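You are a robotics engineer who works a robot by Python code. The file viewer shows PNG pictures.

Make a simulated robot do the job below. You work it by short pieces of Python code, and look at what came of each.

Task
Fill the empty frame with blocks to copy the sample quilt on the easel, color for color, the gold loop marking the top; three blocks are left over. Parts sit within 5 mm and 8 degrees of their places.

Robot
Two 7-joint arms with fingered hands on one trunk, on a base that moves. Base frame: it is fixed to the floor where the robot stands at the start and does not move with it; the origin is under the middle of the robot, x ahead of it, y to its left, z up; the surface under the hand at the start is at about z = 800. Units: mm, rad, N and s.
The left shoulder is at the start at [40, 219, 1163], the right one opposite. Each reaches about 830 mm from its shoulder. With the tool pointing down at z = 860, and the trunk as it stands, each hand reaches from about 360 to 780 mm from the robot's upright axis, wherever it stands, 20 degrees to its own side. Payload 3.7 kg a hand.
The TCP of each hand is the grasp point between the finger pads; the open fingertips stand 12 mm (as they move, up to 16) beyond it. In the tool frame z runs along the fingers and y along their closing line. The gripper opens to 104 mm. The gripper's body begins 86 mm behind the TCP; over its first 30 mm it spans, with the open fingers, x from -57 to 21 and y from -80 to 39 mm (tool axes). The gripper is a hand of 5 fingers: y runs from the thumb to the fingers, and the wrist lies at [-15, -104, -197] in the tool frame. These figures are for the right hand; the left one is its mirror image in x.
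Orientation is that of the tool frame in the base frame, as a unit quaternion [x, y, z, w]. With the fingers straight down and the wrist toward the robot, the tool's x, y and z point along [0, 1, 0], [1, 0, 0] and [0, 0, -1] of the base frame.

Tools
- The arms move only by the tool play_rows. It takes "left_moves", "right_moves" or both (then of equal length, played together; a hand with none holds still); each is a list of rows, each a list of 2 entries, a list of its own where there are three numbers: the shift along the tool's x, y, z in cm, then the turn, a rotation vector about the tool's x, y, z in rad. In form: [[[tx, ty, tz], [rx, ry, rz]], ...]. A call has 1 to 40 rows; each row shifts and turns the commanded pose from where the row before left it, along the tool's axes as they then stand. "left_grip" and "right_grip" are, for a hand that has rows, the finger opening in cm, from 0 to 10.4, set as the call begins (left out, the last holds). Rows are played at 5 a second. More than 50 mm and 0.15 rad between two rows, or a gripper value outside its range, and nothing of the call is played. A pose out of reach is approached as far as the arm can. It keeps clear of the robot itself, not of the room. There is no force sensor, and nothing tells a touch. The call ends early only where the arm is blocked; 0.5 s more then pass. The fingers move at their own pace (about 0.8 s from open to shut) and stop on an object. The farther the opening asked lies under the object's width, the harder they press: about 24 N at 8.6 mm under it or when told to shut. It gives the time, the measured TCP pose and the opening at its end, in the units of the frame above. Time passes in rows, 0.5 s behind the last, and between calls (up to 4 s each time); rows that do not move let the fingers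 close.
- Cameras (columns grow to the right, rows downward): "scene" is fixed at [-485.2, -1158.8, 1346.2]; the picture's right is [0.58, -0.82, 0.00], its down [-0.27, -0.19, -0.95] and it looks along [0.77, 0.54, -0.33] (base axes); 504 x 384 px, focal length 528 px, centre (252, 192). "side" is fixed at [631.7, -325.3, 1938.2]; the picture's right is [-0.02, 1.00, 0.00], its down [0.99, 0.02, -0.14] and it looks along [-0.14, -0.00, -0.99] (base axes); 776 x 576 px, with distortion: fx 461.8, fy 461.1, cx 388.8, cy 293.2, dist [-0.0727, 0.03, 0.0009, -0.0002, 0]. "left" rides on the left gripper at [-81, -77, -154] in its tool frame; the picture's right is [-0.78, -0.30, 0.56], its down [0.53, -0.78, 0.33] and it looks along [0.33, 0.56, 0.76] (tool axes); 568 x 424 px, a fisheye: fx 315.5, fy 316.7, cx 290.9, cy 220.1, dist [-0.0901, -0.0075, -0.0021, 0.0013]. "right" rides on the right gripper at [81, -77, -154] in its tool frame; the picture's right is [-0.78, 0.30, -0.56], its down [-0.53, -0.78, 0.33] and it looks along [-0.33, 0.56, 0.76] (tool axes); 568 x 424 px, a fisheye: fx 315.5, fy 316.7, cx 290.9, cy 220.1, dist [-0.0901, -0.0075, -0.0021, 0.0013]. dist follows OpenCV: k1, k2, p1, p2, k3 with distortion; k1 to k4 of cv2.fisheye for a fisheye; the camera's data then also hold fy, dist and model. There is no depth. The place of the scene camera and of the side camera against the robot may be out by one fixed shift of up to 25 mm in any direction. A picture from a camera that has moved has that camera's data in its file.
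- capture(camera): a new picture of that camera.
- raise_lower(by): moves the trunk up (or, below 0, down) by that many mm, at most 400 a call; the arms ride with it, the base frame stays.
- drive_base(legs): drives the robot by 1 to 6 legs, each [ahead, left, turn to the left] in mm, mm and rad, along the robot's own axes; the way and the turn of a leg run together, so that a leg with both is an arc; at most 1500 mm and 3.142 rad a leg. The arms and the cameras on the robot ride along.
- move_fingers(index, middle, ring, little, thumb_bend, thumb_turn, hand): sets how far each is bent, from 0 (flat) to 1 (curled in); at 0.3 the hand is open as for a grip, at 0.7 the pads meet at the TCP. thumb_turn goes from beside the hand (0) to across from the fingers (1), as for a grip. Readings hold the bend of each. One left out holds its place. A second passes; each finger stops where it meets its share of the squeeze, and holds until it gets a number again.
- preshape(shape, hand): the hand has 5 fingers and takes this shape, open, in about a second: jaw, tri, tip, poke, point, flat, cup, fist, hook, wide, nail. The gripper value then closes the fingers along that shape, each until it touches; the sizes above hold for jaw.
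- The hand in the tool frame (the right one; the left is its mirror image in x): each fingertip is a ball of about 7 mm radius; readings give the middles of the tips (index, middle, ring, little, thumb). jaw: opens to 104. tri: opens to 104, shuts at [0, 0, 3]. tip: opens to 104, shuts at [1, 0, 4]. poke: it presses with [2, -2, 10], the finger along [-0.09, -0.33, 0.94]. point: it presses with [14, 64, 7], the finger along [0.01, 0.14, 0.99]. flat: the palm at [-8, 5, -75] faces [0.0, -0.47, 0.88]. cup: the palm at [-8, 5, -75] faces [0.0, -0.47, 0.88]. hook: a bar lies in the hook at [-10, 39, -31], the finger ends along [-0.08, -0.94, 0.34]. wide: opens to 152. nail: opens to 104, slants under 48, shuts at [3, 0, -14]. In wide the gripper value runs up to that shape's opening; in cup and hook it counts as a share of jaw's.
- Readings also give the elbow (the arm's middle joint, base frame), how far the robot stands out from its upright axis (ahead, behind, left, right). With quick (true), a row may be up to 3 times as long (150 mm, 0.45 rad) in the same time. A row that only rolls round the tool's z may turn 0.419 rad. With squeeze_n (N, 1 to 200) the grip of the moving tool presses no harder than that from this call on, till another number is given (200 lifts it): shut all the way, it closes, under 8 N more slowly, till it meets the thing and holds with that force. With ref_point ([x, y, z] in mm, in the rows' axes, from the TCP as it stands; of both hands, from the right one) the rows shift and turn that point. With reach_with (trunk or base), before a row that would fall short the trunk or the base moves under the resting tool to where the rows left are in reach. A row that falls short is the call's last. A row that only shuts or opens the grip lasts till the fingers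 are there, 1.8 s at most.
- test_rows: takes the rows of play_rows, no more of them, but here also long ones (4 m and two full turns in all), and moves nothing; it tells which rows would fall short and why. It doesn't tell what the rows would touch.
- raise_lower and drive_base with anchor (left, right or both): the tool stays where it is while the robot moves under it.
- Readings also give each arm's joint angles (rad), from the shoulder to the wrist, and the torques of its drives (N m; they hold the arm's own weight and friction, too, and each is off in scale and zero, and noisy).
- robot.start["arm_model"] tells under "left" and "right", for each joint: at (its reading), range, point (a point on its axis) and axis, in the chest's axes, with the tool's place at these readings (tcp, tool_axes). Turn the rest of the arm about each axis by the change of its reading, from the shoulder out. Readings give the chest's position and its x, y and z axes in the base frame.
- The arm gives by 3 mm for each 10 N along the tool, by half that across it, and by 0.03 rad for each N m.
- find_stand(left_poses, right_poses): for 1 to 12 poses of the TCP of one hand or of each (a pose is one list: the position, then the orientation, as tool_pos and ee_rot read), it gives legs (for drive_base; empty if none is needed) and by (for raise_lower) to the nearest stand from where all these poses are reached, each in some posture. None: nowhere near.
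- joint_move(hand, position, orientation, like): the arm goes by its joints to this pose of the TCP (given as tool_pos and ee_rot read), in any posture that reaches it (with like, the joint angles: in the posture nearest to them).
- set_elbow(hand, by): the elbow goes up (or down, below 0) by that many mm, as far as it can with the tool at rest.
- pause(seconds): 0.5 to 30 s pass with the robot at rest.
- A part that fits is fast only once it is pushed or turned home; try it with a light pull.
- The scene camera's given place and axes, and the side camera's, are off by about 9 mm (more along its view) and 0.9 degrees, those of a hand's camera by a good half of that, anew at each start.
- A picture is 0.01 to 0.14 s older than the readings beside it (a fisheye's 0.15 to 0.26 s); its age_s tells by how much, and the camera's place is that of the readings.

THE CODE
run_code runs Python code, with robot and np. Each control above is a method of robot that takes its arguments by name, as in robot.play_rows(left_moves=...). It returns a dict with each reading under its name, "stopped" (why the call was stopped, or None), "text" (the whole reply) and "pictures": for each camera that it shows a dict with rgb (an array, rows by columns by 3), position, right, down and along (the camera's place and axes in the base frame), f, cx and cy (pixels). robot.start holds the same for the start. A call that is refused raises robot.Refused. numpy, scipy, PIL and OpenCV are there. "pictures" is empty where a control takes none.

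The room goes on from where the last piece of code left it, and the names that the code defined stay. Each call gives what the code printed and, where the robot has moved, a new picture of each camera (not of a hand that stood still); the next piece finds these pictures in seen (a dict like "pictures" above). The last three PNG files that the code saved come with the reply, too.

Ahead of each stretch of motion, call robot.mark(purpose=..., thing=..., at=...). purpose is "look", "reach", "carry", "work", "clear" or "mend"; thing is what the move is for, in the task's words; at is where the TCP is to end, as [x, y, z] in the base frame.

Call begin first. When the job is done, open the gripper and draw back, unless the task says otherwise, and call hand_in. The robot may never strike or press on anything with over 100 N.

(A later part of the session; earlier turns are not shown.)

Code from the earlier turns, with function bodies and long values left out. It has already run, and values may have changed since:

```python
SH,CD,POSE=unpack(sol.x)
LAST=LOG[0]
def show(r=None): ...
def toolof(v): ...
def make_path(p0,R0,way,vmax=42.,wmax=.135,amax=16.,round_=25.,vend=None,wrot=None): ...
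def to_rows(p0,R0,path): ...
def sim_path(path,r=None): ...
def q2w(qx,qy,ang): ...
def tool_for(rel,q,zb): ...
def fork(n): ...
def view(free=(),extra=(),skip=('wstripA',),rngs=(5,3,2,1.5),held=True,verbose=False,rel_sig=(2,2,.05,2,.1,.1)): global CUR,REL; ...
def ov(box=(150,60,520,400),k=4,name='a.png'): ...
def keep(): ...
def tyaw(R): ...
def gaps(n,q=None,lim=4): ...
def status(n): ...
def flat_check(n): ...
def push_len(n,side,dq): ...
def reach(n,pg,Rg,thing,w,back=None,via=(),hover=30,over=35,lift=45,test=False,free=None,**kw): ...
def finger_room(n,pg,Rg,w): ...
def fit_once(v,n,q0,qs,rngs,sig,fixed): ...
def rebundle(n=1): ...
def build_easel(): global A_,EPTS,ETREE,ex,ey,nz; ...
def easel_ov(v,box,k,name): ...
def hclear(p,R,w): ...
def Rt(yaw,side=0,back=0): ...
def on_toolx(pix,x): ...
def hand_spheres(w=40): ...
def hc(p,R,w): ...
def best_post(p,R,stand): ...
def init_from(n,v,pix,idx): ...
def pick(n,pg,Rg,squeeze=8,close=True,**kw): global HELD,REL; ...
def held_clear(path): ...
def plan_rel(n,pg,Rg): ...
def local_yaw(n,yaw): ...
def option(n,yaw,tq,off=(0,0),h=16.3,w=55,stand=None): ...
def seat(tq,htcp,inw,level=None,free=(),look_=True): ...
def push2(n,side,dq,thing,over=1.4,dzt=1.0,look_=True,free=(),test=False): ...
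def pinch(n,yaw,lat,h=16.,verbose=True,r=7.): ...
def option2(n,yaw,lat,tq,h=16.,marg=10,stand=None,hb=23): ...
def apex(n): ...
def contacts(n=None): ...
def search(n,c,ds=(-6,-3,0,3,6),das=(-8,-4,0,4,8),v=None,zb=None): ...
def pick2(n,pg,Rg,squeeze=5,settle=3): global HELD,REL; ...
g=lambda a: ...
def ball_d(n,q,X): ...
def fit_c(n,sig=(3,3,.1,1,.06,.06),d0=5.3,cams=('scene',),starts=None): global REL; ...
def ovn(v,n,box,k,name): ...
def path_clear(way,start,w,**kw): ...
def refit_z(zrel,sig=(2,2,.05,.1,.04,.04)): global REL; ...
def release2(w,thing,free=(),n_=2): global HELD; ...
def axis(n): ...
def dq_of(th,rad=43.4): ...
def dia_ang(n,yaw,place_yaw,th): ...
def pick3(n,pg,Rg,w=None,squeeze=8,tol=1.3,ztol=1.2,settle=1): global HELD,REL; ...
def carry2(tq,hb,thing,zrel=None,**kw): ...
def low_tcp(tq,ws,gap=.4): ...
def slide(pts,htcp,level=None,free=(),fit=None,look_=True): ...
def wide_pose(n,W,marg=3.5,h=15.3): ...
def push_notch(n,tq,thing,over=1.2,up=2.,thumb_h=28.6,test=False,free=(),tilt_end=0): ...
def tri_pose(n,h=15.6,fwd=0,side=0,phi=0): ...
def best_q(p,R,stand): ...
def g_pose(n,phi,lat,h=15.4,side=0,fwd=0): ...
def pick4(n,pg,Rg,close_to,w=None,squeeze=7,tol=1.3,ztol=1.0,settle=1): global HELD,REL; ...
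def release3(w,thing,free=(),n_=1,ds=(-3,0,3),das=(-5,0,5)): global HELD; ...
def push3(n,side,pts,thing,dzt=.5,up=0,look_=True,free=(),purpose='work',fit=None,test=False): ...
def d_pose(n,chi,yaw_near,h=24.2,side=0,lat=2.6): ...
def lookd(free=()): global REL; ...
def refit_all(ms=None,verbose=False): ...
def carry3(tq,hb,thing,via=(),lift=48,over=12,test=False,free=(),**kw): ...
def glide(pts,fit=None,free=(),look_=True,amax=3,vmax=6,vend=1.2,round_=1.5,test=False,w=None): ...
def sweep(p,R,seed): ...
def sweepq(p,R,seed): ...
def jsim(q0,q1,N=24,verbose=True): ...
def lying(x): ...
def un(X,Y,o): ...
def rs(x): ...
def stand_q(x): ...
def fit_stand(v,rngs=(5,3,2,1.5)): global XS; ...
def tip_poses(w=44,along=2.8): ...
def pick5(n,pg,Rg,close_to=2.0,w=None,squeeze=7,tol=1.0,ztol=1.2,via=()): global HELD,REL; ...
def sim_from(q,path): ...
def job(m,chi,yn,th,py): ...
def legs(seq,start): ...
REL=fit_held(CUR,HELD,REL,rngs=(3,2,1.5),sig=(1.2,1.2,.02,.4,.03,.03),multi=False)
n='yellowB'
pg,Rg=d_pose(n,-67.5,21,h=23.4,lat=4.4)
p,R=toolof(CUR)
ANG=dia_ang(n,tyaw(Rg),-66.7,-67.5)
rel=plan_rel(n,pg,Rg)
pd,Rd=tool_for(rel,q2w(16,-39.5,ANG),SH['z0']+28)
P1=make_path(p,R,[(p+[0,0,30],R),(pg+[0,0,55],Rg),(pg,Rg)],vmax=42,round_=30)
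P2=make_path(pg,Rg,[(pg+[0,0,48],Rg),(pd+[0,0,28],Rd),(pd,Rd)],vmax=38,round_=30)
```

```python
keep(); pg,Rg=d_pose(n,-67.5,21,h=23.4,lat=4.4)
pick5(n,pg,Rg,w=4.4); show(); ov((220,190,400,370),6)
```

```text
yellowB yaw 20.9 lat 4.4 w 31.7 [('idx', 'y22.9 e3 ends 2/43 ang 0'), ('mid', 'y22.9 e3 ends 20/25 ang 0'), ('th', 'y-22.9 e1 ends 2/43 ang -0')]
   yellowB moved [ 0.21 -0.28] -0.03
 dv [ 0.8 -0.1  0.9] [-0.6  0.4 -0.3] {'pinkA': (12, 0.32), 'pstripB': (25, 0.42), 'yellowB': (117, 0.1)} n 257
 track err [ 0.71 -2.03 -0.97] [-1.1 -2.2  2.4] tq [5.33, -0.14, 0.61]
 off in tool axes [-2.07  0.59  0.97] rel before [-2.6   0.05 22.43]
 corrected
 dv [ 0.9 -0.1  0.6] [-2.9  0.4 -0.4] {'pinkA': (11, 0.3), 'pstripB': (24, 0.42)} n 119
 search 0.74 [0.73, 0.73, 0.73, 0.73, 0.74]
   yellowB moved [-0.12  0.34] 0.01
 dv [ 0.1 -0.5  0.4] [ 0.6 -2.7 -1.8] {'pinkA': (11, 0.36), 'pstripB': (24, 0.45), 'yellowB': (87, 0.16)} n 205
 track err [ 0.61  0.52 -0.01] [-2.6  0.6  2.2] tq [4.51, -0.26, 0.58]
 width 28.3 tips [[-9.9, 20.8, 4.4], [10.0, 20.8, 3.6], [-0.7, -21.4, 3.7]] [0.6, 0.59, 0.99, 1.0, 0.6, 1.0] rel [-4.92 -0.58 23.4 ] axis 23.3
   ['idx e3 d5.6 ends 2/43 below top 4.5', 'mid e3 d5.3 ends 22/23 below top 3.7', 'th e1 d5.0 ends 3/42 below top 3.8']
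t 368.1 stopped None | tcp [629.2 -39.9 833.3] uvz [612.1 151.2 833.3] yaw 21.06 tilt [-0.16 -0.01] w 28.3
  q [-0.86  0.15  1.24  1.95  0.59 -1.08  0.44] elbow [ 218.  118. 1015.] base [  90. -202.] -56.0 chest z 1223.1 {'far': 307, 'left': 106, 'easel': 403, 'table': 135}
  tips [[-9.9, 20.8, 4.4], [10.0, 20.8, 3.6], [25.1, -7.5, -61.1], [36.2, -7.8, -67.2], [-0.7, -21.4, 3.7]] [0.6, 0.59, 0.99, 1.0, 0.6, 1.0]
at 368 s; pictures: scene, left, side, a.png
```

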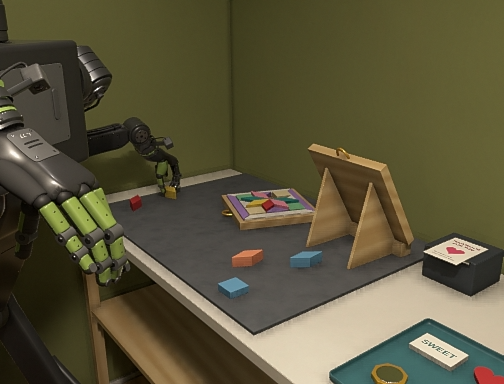

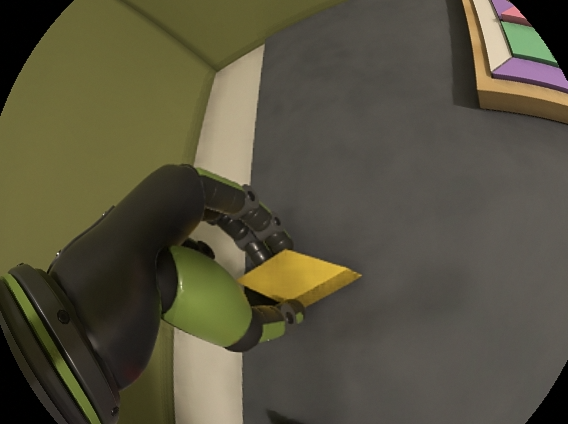

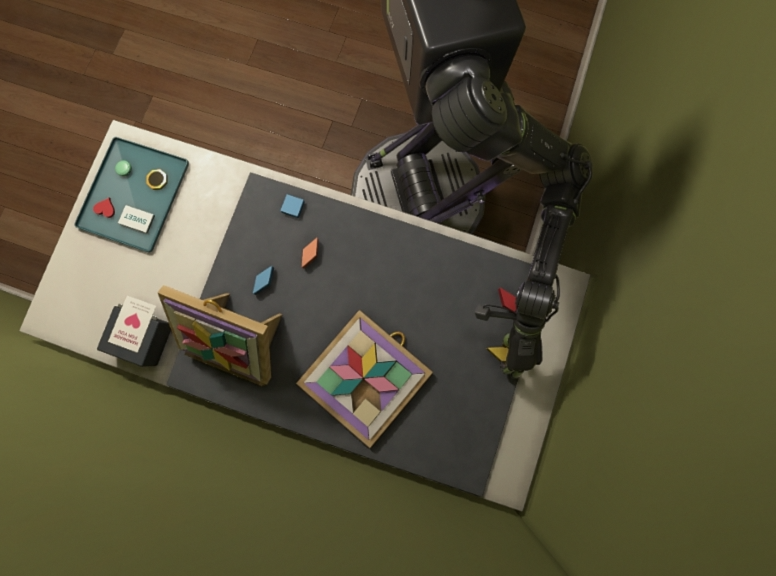

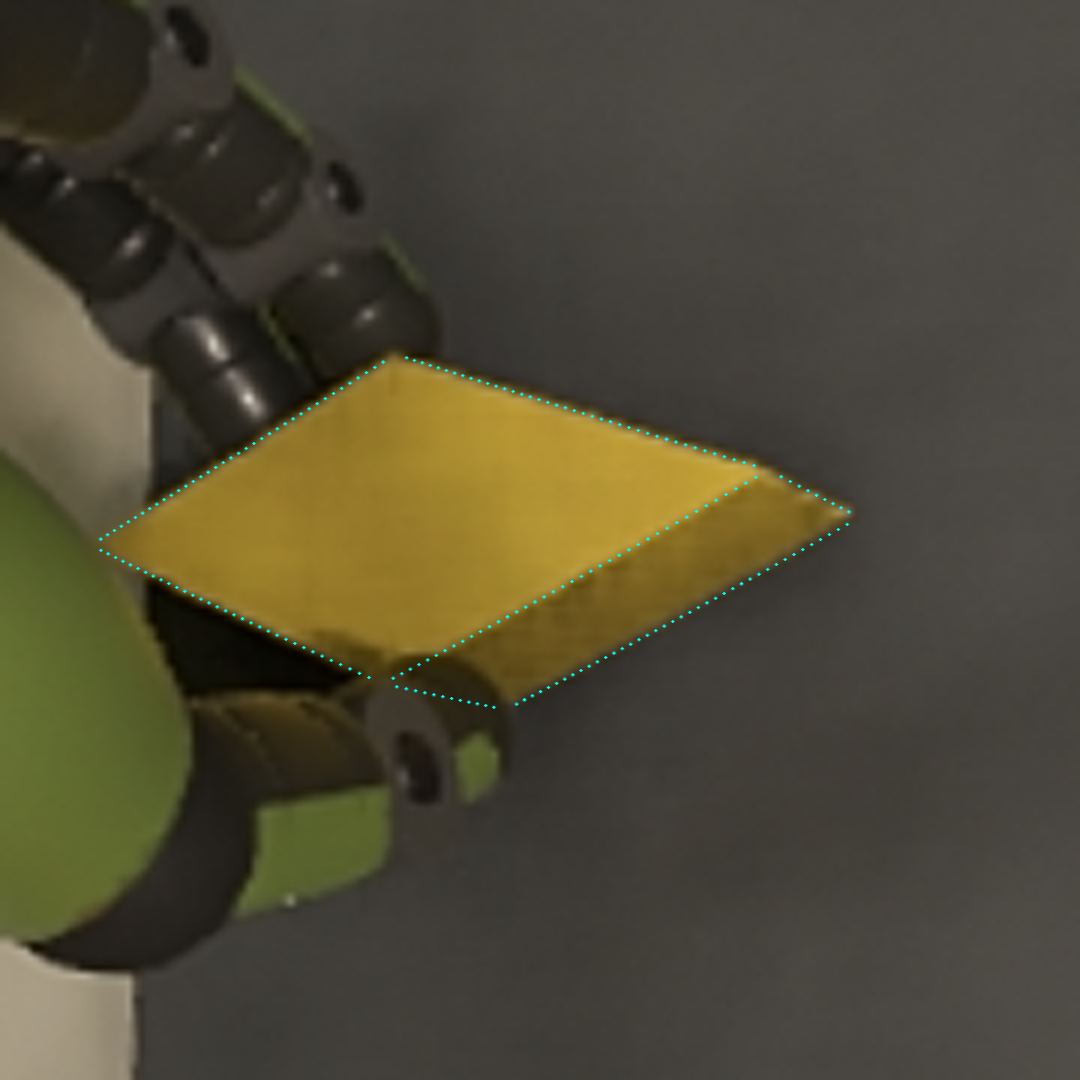

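```python
keep(); ANG=dia_ang(n,tyaw(toolof(CUR)[1]),-66.7,-67.5); print(ANG)
for q in [(15.9,-39.3),(15.9,-38.4),(16.5,-41.5)]: print(q,gaps(n,q2w(*q,ANG)))
carry3((16.8,-41.5,ANG),44,'yellow diamond',lift=50,vmax=36,amax=8); print(LAST['left_width'],REL[1].round(2)); ov((210,190,410,380),6)
```

```text
-67.5
(15.9, -39.3) {'pinkA': 1.25, 'pstripA': 2.26, 'tealA': 1.63, 'yellowA': 2.57, 'creamB': 1.49, 'wtriA': 0.04, 'tealB': 1.73, 'pinkB': 1.9}
(15.9, -38.4) {'pinkA': 0.62, 'pstripA': 3.16, 'tealA': 0.99, 'yellowA': 2.24, 'creamB': 1.49, 'wtriA': 0.68, 'tealB': 1.73, 'pinkB': 1.9}
(16.5, -41.5) {'pinkA': 2.57, 'pstripA': 0.06, 'tealA': 3.67, 'creamB': 0.89, 'wtriA': -1.11, 'tealB': 2.33, 'pinkB': 2.85}
 to [ 821. -146.  877.] -65.8 clear (157, 92, 15)
t 372.9 stopped None | tcp [ 736.4 -387.1  875.8] uvz [ 818.7 -147.7  875.8] yaw -65.85 tilt [ 0.15 -0.57] w 26.9
  q [-0.25  1.09  0.48  1.22  1.51 -1.1  -0.81] elbow [ 516.   63. 1085.] base [  90. -202.] -56.0 chest z 1223.7 {'far': 94, 'left': 186, 'easel': 157, 'table': 182}
  tips [[-9.9, 20.8, 4.4], [10.0, 20.8, 3.6], [25.9, -5.0, -64.8], [36.9, -5.6, -70.9], [0.8, -21.1, 4.1]] [0.59, 0.59, 1.0, 1.0, 0.6, 1.0]
 dv [-1.2  1.   0.8] [-0.4 -2.9  1.1] {'greenA': (37, 0.21), 'greenB': (59, 0.25), 'ptriA': (29, 0.79), 'pstripB': (46, 0.22), 'wstripB': (54, 0.24), 'redB': (68, 0.33), 'creamB': (57, 0.38), 'tealB': (40, 0.23)} n 970
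 held moved xyz [-0.35 -0.07 -0.05] yaw,tilt deg [-1.    0.66  0.03] score [0.82] n 98 med 0.07 [] sd z,yaw 0.14 0.13
 track err [-0.76 -1.43 -1.45] [ 8.3 -0.2 -0.3] tq [3.61, 0.48, 0.47]
  yellowB quilt [ 15.09 -41.47 -68.52] bottom 42.49 tilt [1.08 0.36] {'pinkA': 2.69, 'pstripA': -0.19, 'tealA': 3.03, 'yellowA': 3.83, 'creamB': 2.19, 'wtriA': -2.76, 'tealB': 1.02, 'pinkB': 2.07}
  tcp height 65.9
   ['idx e3 d5.8 ends 3/42 below top 4.6', 'mid e3 d5.2 ends 23/22 below top 3.8', 'th e1 d4.7 ends 1/44 below top 4.0']
26.9 [-5.28 -0.55 23.46]
at 373 s; pictures: scene, left, side, a.png
```

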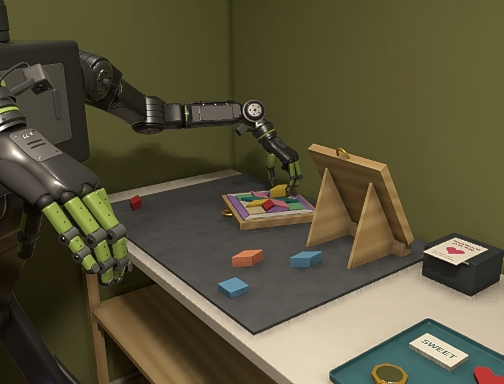

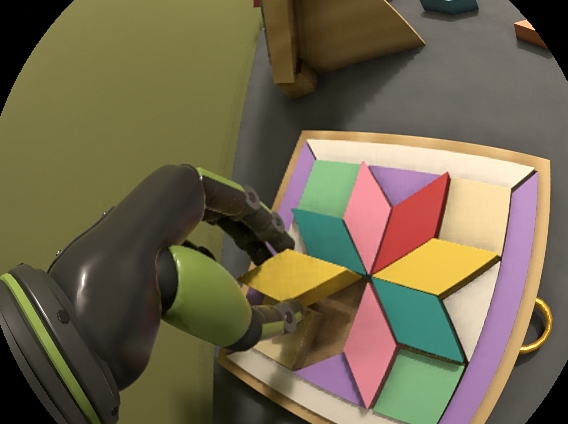

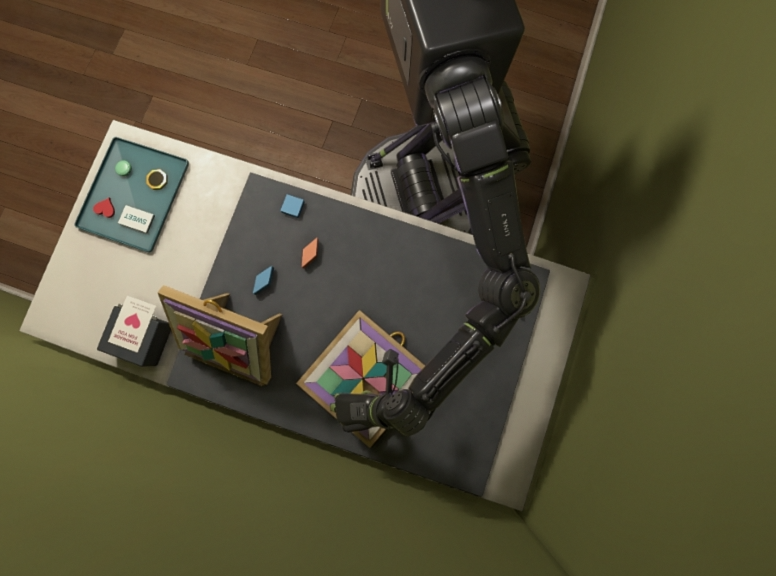

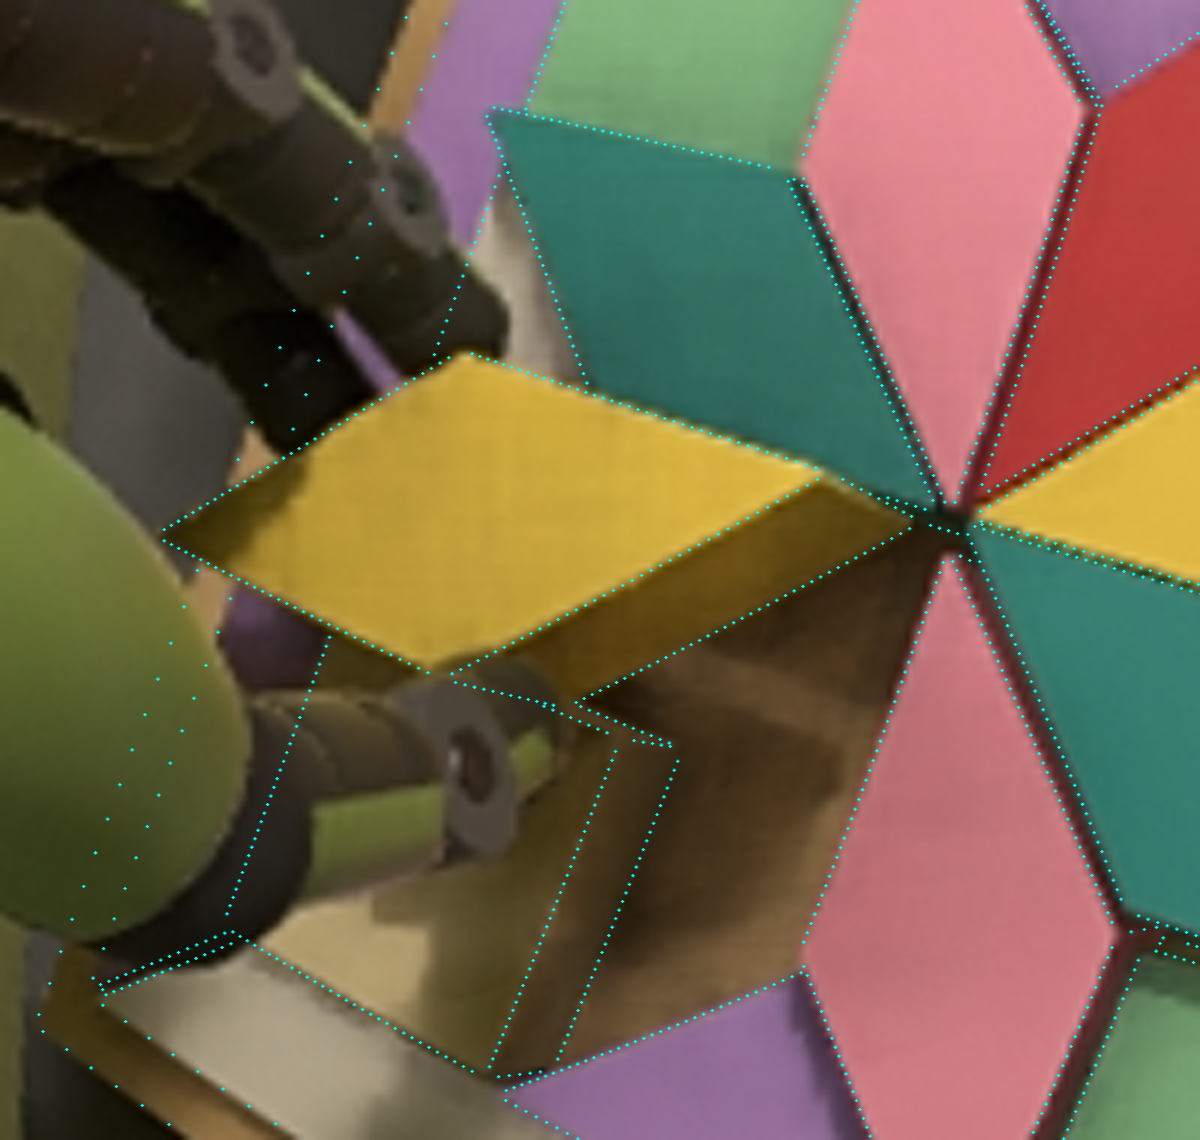

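```python
keep(); low_tcp((16,-39,ANG),(28,38))
glide([(16.6,-41.2,ANG,40.5),(16.5,-40.8,ANG,35),(16.2,-38.2,ANG,33.4)],vend=1.2); ov((210,190,410,380),6)
```

```text
lowest tcp 49.6 drop 11.0 {'idxN/tealB28': 0.3}
   (16.6, -41.2, -67.5, 40.5) tcp 63.9 {'pinkA': 2.26, 'pstripA': 0.36, 'creamB': 0.79, 'wtriA': -0.83, 'tealB': 2.43, 'pinkB': 2.81} {}
   (16.5, -40.8, -67.5, 35) tcp 58.4 {'pinkA': 1.95, 'pstripA': 0.76, 'creamB': 0.89, 'wtriA': -0.61, 'tealB': 2.33, 'pinkB': 2.59} {}
   (16.2, -38.2, -67.5, 33.4) tcp 56.8 {'pinkA': 0.26, 'tealA': 1.06, 'yellowA': 2.51, 'creamB': 1.19, 'wtriA': 1.03, 'tealB': 2.03, 'pinkB': 2.2} {}
  rows 6
 dv [ 0.3  0.8 -1.2] [-0.6 -2.3  0.4] {'greenA': (38, 0.27), 'greenB': (62, 0.24), 'orange': (21, 0.39), 'ptriA': (40, 0.63), 'pstripB': (51, 0.26), 'wstripB': (53, 0.21), 'redB': (70, 0.38), 'tealB': (35, 0.22), 'frame': (109, 0.21)} n 1007
 held moved xyz [-0.41 -0.04 -0.04] yaw,tilt deg [1.22 0.2  0.04] score [0.82] n 90 med 0.1 [] sd z,yaw 0.14 0.15
 track err [-1.62  0.98  0.61] [-4.7  0.1 -4.2] tq [3.89, 0.63, 0.27]
  yellowB quilt [ 15.57 -36.08 -66.52] bottom 33.97 tilt [-0.08  0.03] {'pinkA': -0.2, 'tealA': -1.15, 'yellowA': 1.22, 'redB': 3.47, 'creamB': 1.24, 'wtriA': 2.5, 'tealB': 0.84, 'pinkB': 0.99}
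  tcp height 57.5
at 375 s; pictures: scene, left, side, a.png
```

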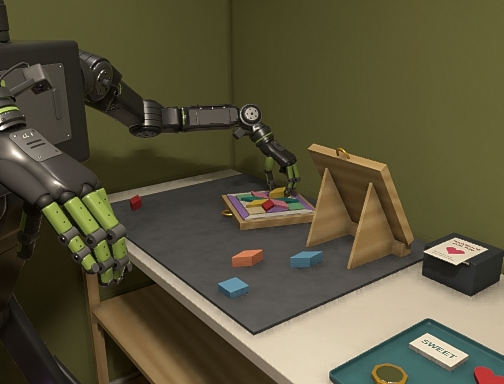

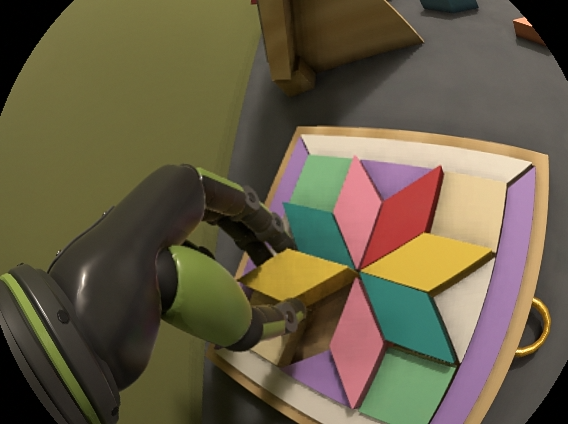

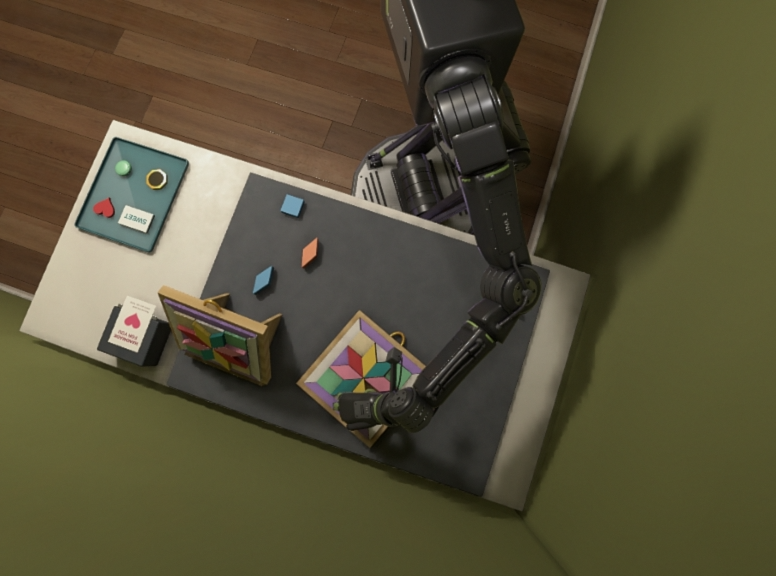

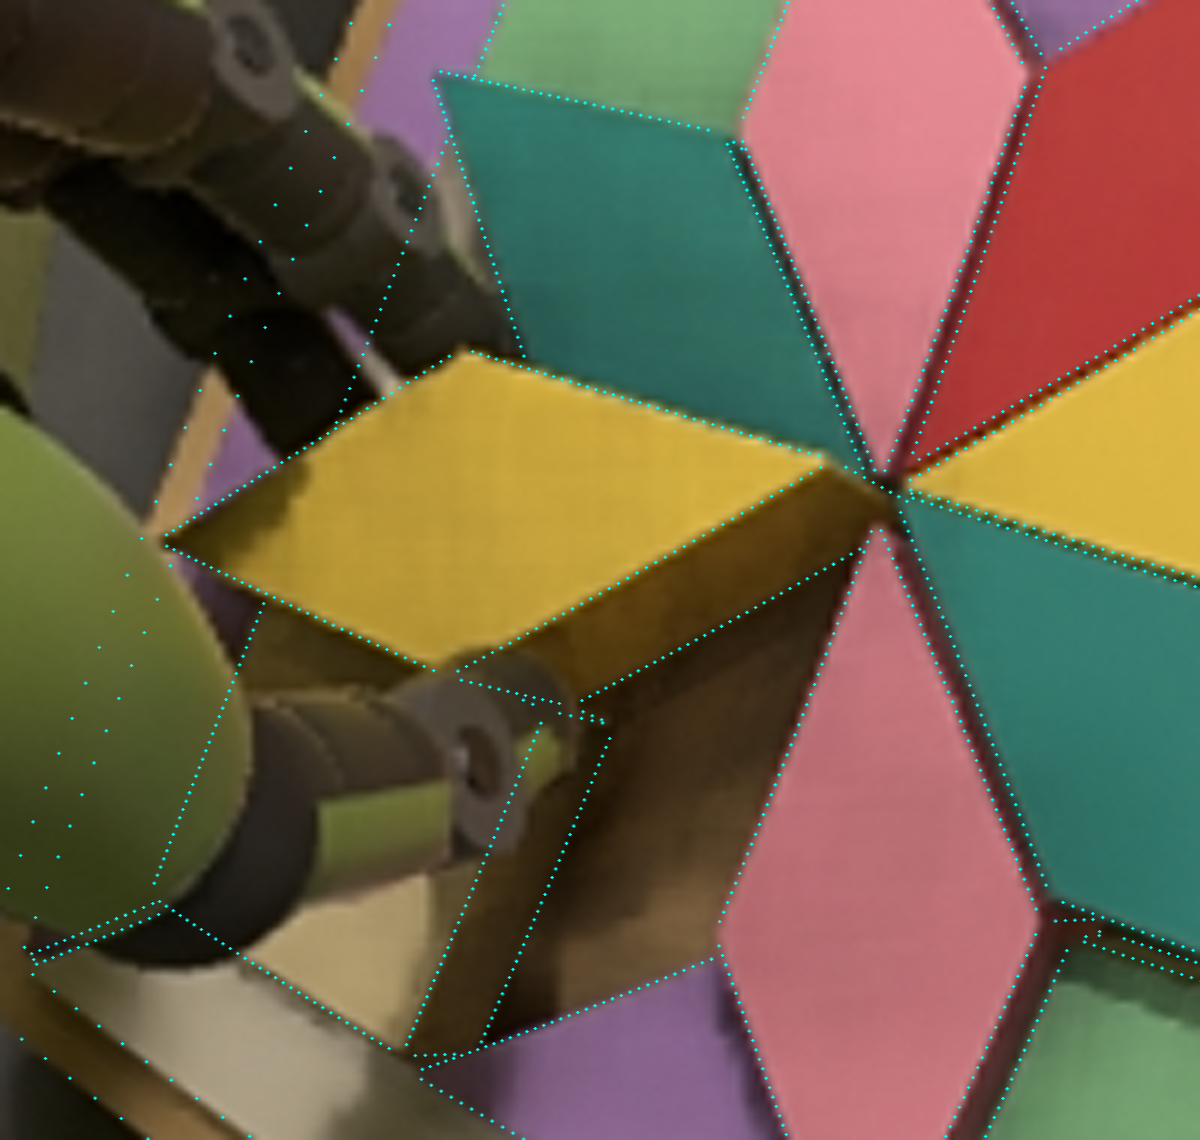

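```python
keep(); print(REL[1].round(2)); contacts()
glide([(15.7,-36.9,ANG,33),(15.7,-37.1,ANG,28.6),(15.6,-38.7,ANG,27.2)],vend=1.0,round_=1); print(REL[1].round(2),finger_room(n,*toolof(CUR),38)); ov((210,190,410,380),6)
```

```text
[-5.69 -0.56 23.5 ]
   ['idx e3 d5.3 ends 3/42 below top 4.1', 'mid e3 d5.0 ends 23/22 below top 3.3', 'th e1 d5.1 ends 1/44 below top 3.2']
   (15.7, -36.9, -67.5, 33) tcp 56.5 {'pinkA': -0.3, 'tealA': -0.22, 'yellowA': 2.0, 'creamB': 1.69, 'wtriA': 1.61, 'tealB': 1.53, 'pinkB': 1.7} {}
   (15.7, -37.1, -67.5, 28.6) tcp 52.1 {'pinkA': -0.16, 'tealA': -0.08, 'yellowA': 2.0, 'creamB': 1.69, 'wtriA': 1.47, 'tealB': 1.53, 'pinkB': 1.7} {'idx/tealB': 2.4, 'idxN/tealB': 2.0}
   (15.6, -38.7, -67.5, 27.2) tcp 50.7 {'pinkA': 1.04, 'pstripA': 2.86, 'tealA': 0.99, 'yellowA': 2.03, 'creamB': 1.79, 'wtriA': 0.26, 'tealB': 1.43, 'pinkB': 1.6} {'idx/tealB': 1.4, 'idxN/tealB': 1.1}
  rows 5
 dv [-0.4  0.8 -0.6] [-0.9 -2.8  1.1] {'greenA': (38, 0.31), 'greenB': (60, 0.23), 'orange': (17, 0.3), 'ptriA': (35, 0.68), 'pstripB': (52, 0.26), 'redB': (74, 0.33), 'wtriA': (4, 0.63), 'tealB': (30, 0.23)} n 1027
 held moved xyz [ 0.42  0.1  -0.03] yaw,tilt deg [-0.7  -0.13 -0.11] score [0.85] n 88 med 0.07 [] sd z,yaw 0.14 0.14
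 track err [-0.43 -0.22  0.48] [-1.   2.6  3.2] tq [3.6, 0.53, 0.42]
  yellowB quilt [ 15.43 -38.75 -68.02] bottom 27.66 tilt [-0.19 -0.02] {'pinkA': 0.87, 'pstripA': 2.67, 'tealA': 1.05, 'yellowA': 2.17, 'creamB': 1.92, 'wtriA': -0.24, 'tealB': 1.4, 'pinkB': 1.76}
  tcp height 51.2
[-5.26 -0.61 23.53] {'idx/tealB': 1.8, 'idxN/tealB': 1.5}
at 376 s; pictures: scene, left, side, a.png
```

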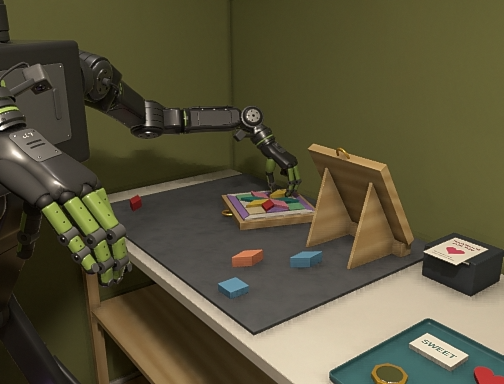

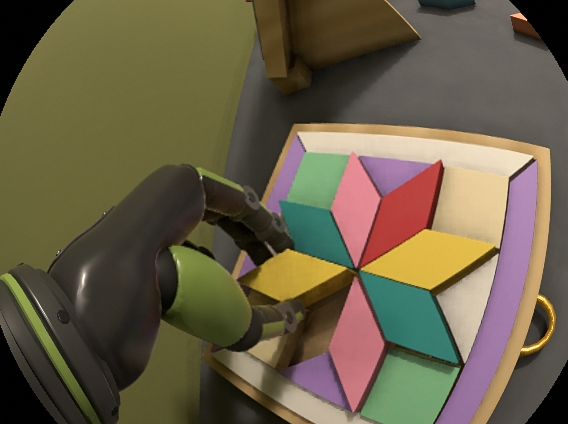

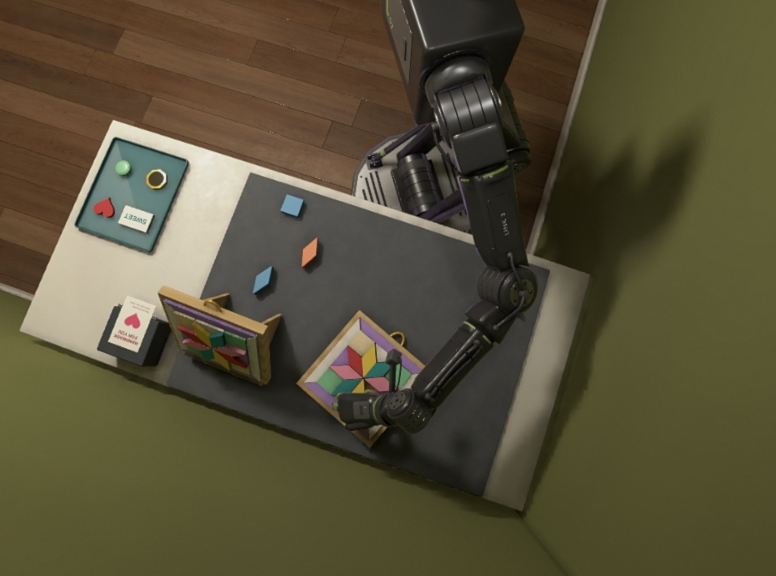

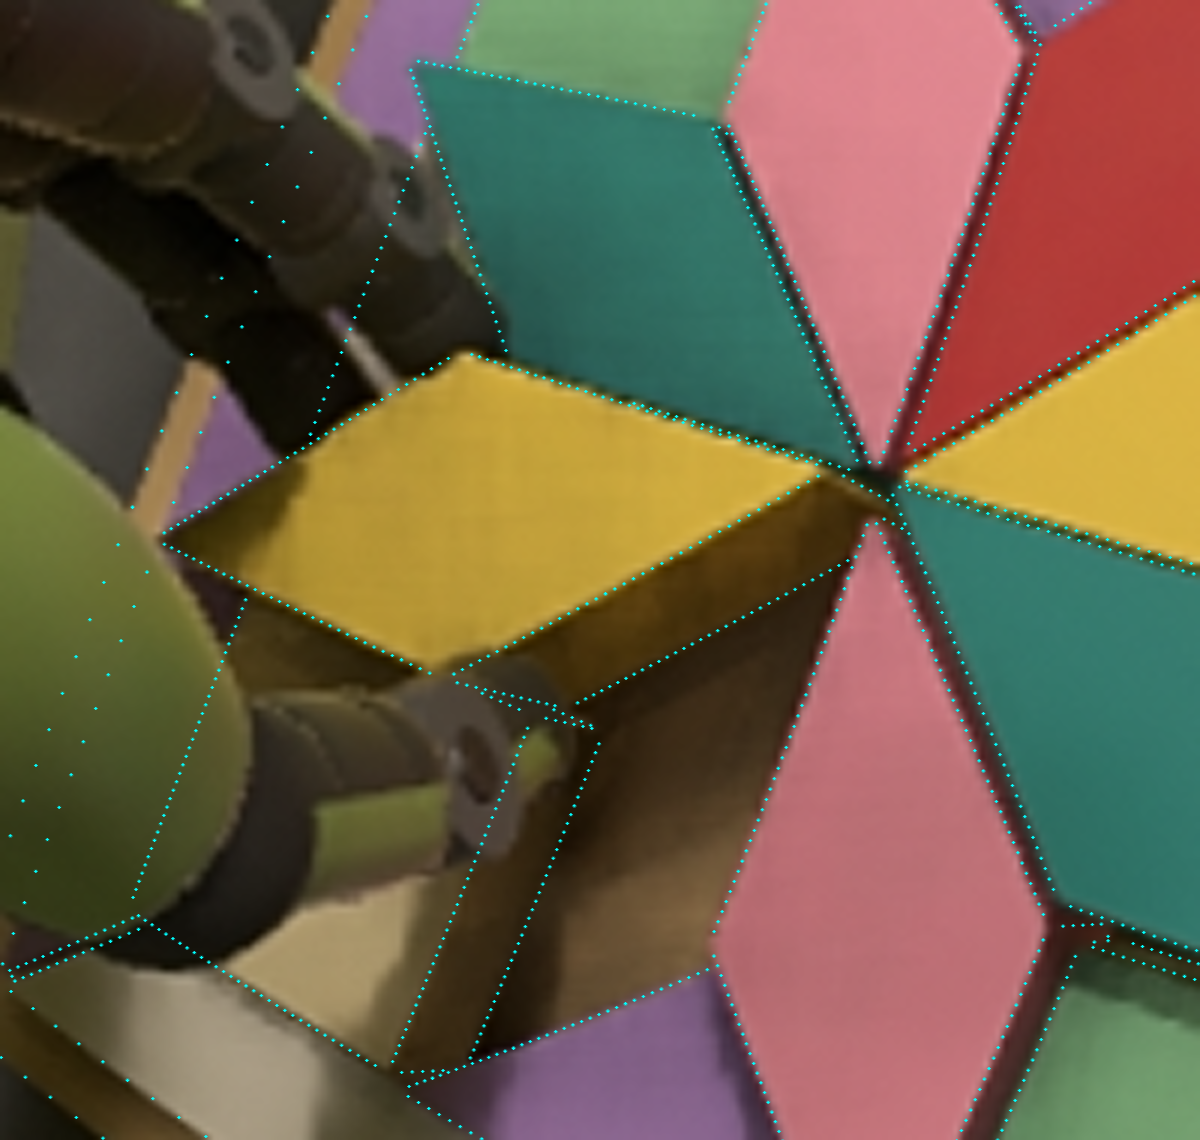

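```python
keep(); release3(3.8,'yellow diamond',n_=2,ds=(-4,-2,0,2,4),das=(-4,0,4)); ov((210,190,410,380),6)
```

```text
dv [-0.5  0.7 -0.5] [-1.  -2.8  1. ] {'pinkA': (121, 0.6), 'greenA': (38, 0.37), 'orange': (17, 0.35), 'ptriA': (35, 0.72), 'pstripB': (52, 0.28), 'redB': (73, 0.38), 'wtriA': (7, 0.37), 'tealB': (51, 0.3)} n 1056
 search 0.85 [0.85, 0.85, 0.85, 0.85, 0.85]
   yellowB moved [0.04 0.  ] -0.03
 dv [-0.5  0.7 -0.5] [-1.  -2.8  0.9] {'pinkA': (121, 0.59), 'greenA': (38, 0.36), 'orange': (17, 0.36), 'ptriA': (35, 0.71), 'pstripB': (52, 0.29), 'yellowB': (91, 0.06), 'redB': (73, 0.39), 'tealB': (41, 0.31)} n 1127
  yellowB quilt [ 16.33 -39.32 -65.76] bottom 15.17 tilt None {'pinkA': 2.1, 'pstripA': 2.74, 'tealA': 1.53, 'yellowA': 2.36, 'creamB': -0.01, 'wtriA': 0.63, 'tealB': 1.05, 'pinkB': 1.18}
at 377 s; pictures: scene, left, side, a.png
```

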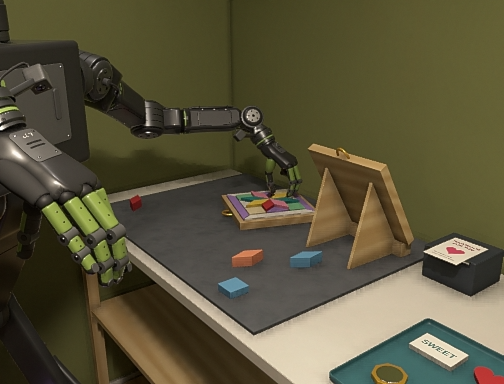

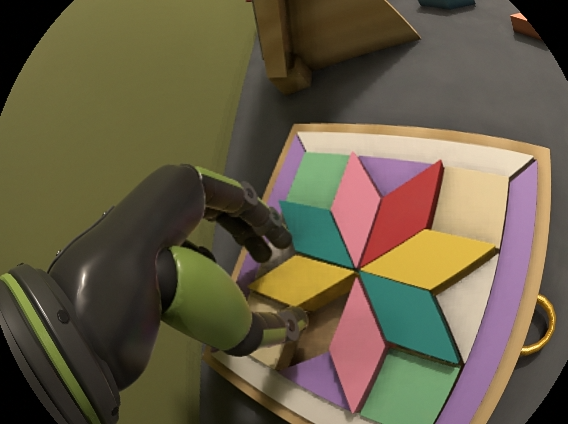

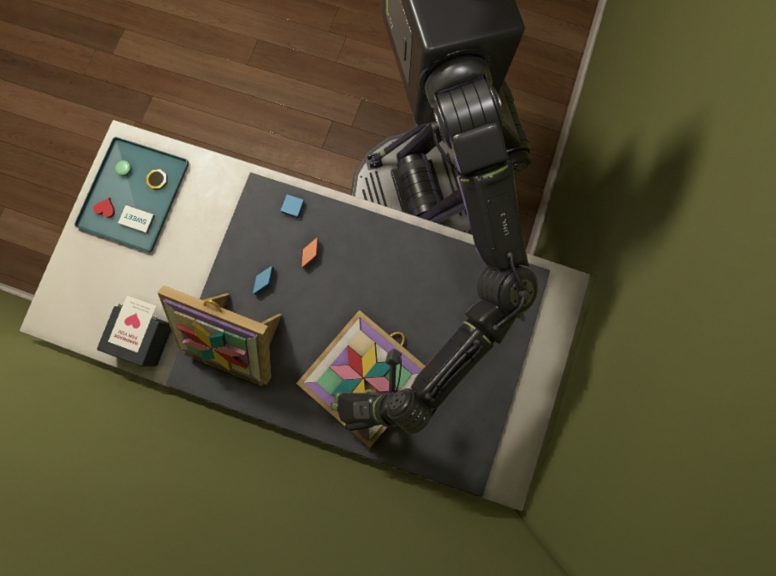

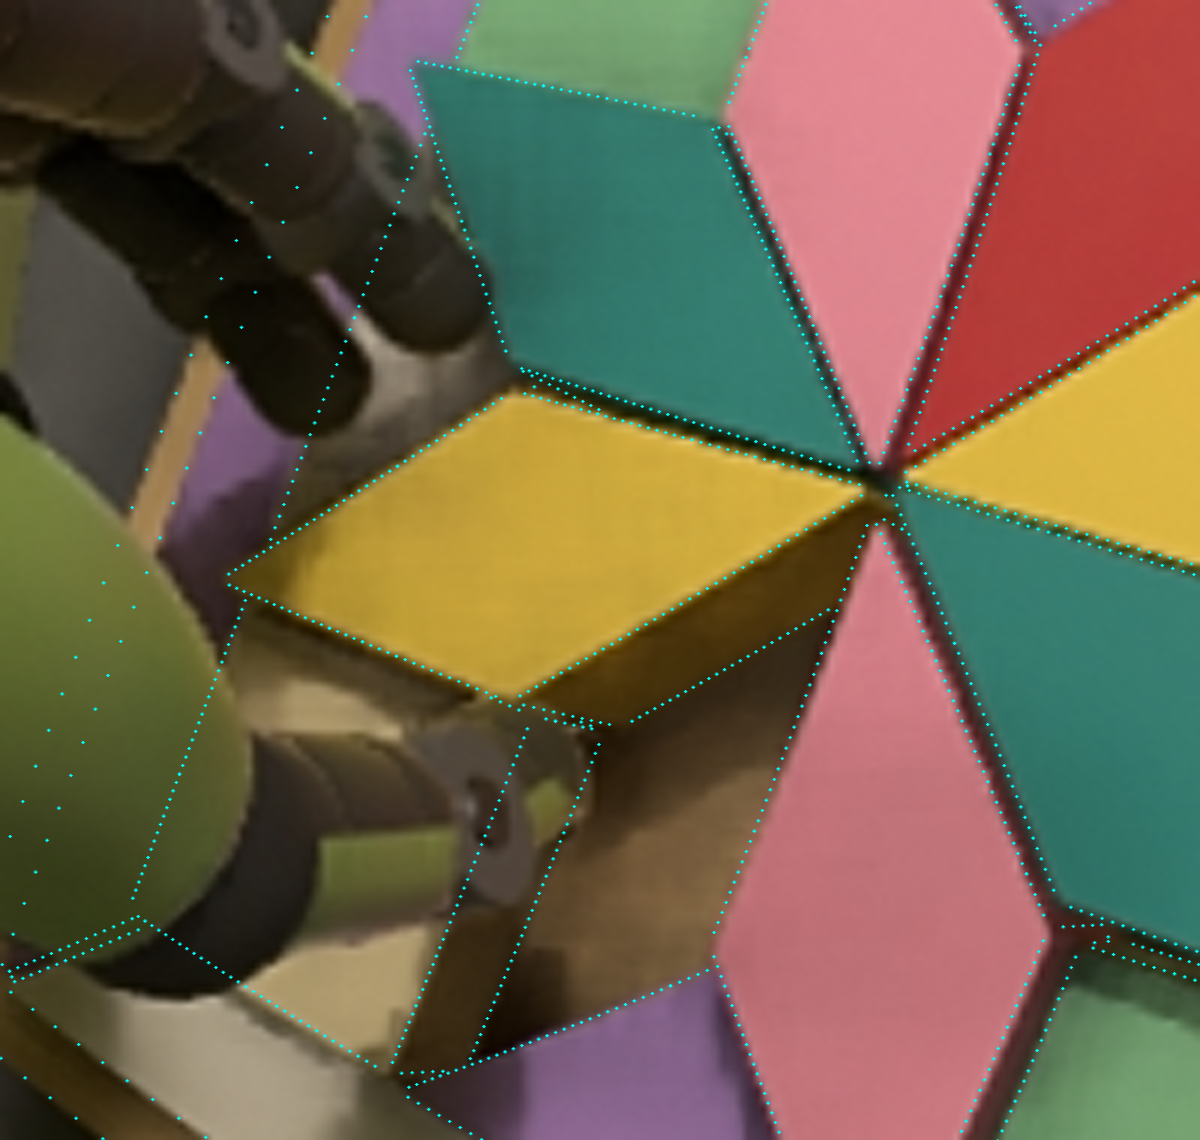

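```python
print(flat_check(n))
ms=['pinkA','tealA','yellowA','redB','pinkB','tealB','ptriA','ptriB','greenB','yellowB','creamA']
for m in ms: fork(m)
view(free=ms,rngs=(2,1.5,1.2))
for m in ms: status(m)
keep()
n='redA'
best=max(((min(gaps(n,q2w(x,y,a),lim=9).values()),x,y,a) for x in np.arange(38,42,.25) for y in np.arange(-19,-15,.25) for a in (-23,-22.5,-22,-21.5)),key=lambda b:b[0]); print(best,gaps(n,q2w(*best[1:])))
pg,Rg=d_pose(n,-67.5,-13,h=23.4,lat=4.4); print(hclear(pg,Rg,44),finger_room(n,pg,Rg,44))
p,R=toolof(CUR); ANG=dia_ang(n,tyaw(Rg),-21.7,-22.5); rel=plan_rel(n,pg,Rg); pd,Rd=tool_for(rel,q2w(39.5,-17,ANG),SH['z0']+28)
P1=make_path(p,R,[(p+[0,0,30],R),(pg+[0,0,55],Rg),(pg,Rg)],vmax=42,round_=30); P2=make_path(pg,Rg,[(pg+[0,0,48],Rg),(pd+[0,0,28],Rd),(pd,Rd)],vmax=38,round_=30)
print(len(P1+P2),robot.test_rows(left_moves=to_rows(p,R,P1+P2)[:40])['text'].split('\nleft fingertips')[0],sim_path(P1),sim_path(P1+P2))
```

```text
held moved xyz [-0.07  0.15  0.25] yaw,tilt deg [ 0.09  0.13 -0.31] score [0.86, 0.86, 0.86, 0.86, 0.86, 0.86, 0.86] n 112 med 0.1 [] sd z,yaw 0.58 0.2
  yellowB quilt [ 16.4  -39.17 -65.67] bottom 15.43 tilt [ 0.2  -0.27] {'pinkA': 2.0, 'pstripA': 2.91, 'tealA': 1.44, 'yellowA': 2.27, 'creamB': -0.14, 'wtriA': 0.77, 'tealB': 1.07, 'pinkB': 1.2}
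(np.float64(0.2545601340424408), np.float64(0.3353850717780323))
   pinkA moved [-0.35  0.64] -0.63
   tealA moved [-0.27 -0.19] -0.19
   yellowA moved [-0.07 -0.14] 0.06
   redB moved [0.72 0.83] -0.09
   pinkB moved [-0.24 -0.16] 0.35
   tealB moved [-0.51  0.07] 0.29
   ptriA moved [-0.08  0.81] -0.09
   ptriB moved [-0.33 -0.08] 0.26
   greenB moved [0.16 0.36] -0.08
   yellowB moved [-0.21 -0.03] 0.05
   creamA moved [0.05 0.16] -0.22
 dv [ 0.1  0.4 -0.5] [-0.  -0.5  0.5] {'pinkA': (118, 0.1), 'greenA': (38, 0.32), 'greenB': (69, 0.11), 'tealA': (68, 0.09), 'creamA': (51, 0.1), 'orange': (18, 0.22), 'ptriA': (36, 0.17), 'ptriB': (51, 0.13), 'pstripB': (50, 0.27), 'yellowA': (66, 0.07), 'yellowB': (99, 0.08), 'redB': (63, 0.11), 'wtriA': (10, 0.29), 'tealB': (45, 0.13), 'pinkB': (43, 0.1), 'wtriB': (30, 0.25)} n 1118
  pinkA quilt [39.96 16.24 22.72] bottom 15.17 tilt None {'greenB': 0.82, 'tealA': 1.76, 'wstripA': 1.64, 'ptriB': 1.16, 'yellowB': 3.0}
  tealA quilt [14.32 38.02 66.95] bottom 15.17 tilt None {'pinkA': 1.76, 'greenB': 3.06, 'pstripB': 3.89, 'yellowA': 0.37, 'yellowB': 1.69, 'redB': 1.4, 'tealB': 2.57, 'pinkB': 1.48, 'wtriB': 1.39}
  yellowA quilt [-18.1   38.54 112.48] bottom 15.17 tilt None {'tealA': 0.37, 'creamA': 0.2, 'pstripB': 2.9, 'yellowB': 2.2, 'redB': 0.35, 'tealB': 2.92, 'pinkB': 1.81, 'wtriB': 3.11}
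  redB quilt [-41.44  16.49 -22.95] bottom 15.17 tilt None {'tealA': 1.4, 'creamA': 0.95, 'ptriA': -0.06, 'yellowA': 0.35, 'wstripB': 0.06, 'yellowB': 3.01, 'tealB': 3.2, 'pinkB': 1.53}
  pinkB quilt [ -40.72  -16.8  -158.38] bottom 15.17 tilt None {'greenA': 1.44, 'tealA': 1.48, 'ptriA': 0.82, 'yellowA': 1.81, 'wstripB': 0.53, 'yellowB': 1.36, 'redB': 1.53, 'tealB': 0.85}
  tealB quilt [ -17.98  -40.92 -112.49] bottom 15.17 tilt None {'pstripA': 0.64, 'greenA': 0.78, 'tealA': 2.57, 'yellowA': 2.92, 'yellowB': 1.32, 'redB': 3.2, 'wtriA': 2.35, 'pinkB': 0.85}
  ptriA quilt [-68.84   0.45 -90.16] bottom 15.17 tilt None {'greenA': 3.1, 'creamA': 1.49, 'wstripB': 0.29, 'redB': -0.06, 'pinkB': 0.82}
  ptriB quilt [68.74 -0.1  90.25] bottom 15.17 tilt None {'pinkA': 1.16, 'greenB': 2.3, 'wstripA': 0.34, 'creamB': 2.68}
  greenB quilt [  56.59   55.92 -178.73] bottom 15.17 tilt None {'pinkA': 0.82, 'tealA': 3.06, 'wstripA': 0.17, 'ptriB': 2.3, 'pstripB': 1.29, 'wtriB': 2.86}
  yellowB quilt [ 16.18 -39.18 -65.71] bottom 15.17 tilt None {'pinkA': 3.0, 'pstripA': 2.89, 'tealA': 1.69, 'yellowA': 2.2, 'redB': 3.01, 'creamB': 0.11, 'wtriA': 0.62, 'tealB': 1.32, 'pinkB': 1.36}
  creamA quilt [ -56.75   56.19 -179.87] bottom 15.17 tilt None {'ptriA': 1.49, 'pstripB': 0.83, 'yellowA': 0.2, 'wstripB': 0.23, 'redB': 0.95, 'wtriB': 2.27}
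(0.98, np.float64(40.25), np.float64(-16.75), -22.5) {'pinkA': 1.14, 'tealA': 3.3, 'wstripA': 1.24, 'ptriB': 1.1, 'yellowB': 0.98, 'creamB': 1.52}
   redA yaw -13.7 lat 4.4 w 31.7 [('idx', 'y22.9 e3 ends 2/43 ang 0'), ('mid', 'y22.9 e3 ends 20/25 ang 0'), ('th', 'y-22.9 e1 ends 2/43 ang -0')]
easel 513(5) far 422(12) mat 26(15) {}
30 every row is in reach (np.True_, 0.03, {'far': 95, 'left': 91, 'easel': 156, 'table': 153}, array([-1.05, -0.18,  1.29,  2.05,  1.26, -0.93, -0.55])) (np.True_, 0.03, {'far': 95, 'left': 91, 'easel': 156, 'table': 117}, array([-0.39,  0.82,  0.68,  1.6 ,  0.76, -1.09,  0.2 ]))
at 377 s; pictures: scene, side
```

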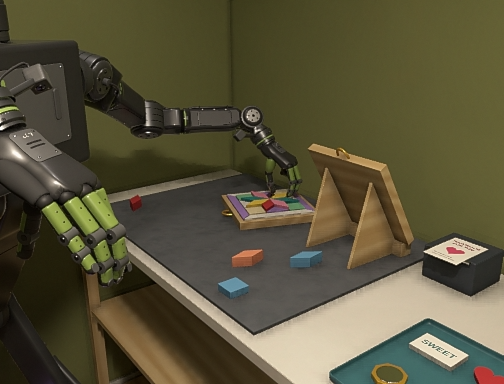

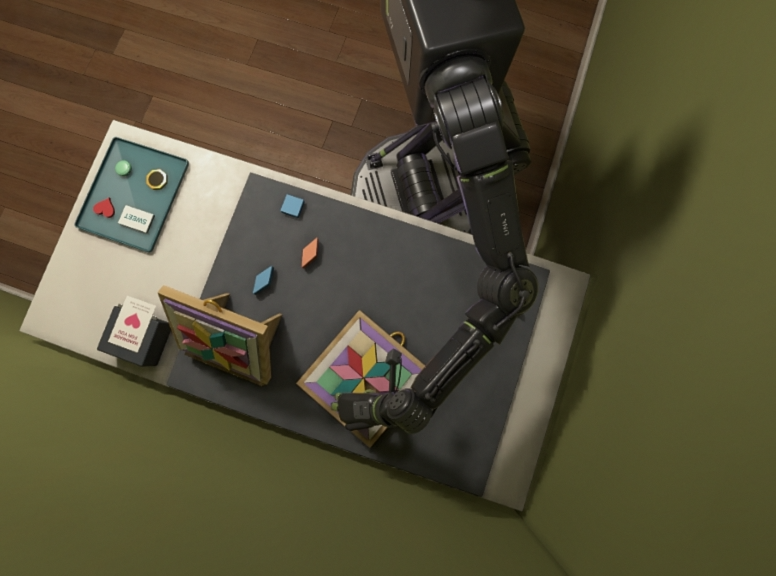

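```python
reach(n,pg,Rg,'red diamond',None,hover=28,over=27,lift=30,test=True)
reach(n,pg,Rg,'red diamond',None,hover=28,over=27,lift=30,vmax=40); ov((220,190,400,370),6)
```

```text
to [490. 129. 833.] -13.7
16 rows every row is in reach (np.True_, 0.03, {'far': 95, 'left': 91, 'easel': 156, 'table': 152}, array([-1.09, -0.18,  1.34,  2.11,  1.29, -0.97, -0.5 ]))
 to [490. 129. 833.] -13.7
t 381.8 stopped None | tcp [508.  -23.  860.6] uvz [491.4 130.8 860.6] yaw -13.93 tilt [ 0.42 -0.29] w 37.1
  q [-1.14 -0.15  1.29  2.09  1.31 -0.92 -0.49] elbow [ 109.  110. 1090.] base [  90. -202.] -56.0 chest z 1224.6 {'far': 422, 'left': 90, 'easel': 470, 'table': 184}
  tips [[-7.9, 26.4, 2.9], [8.7, 25.7, 4.1], [24.5, -7.4, -54.9], [35.9, -8.3, -61.9], [0.9, -26.9, 3.4]] [0.55, 0.55, 0.95, 0.96, 0.56, 1.0]
   redA moved [-0.18 -0.28] -0.12
 dv [-0.2  1.9 -2. ] [-0.7 -1.2 -2.2] {'ptriB': (7, 0.33), 'redA': (117, 0.06)} n 226
 track err [-0.16  2.43  0.97] [ 7.4 -2.4 -6.8] tq [3.66, 0.34, 0.62]
at 382 s; pictures: scene, left, side, a.png
```

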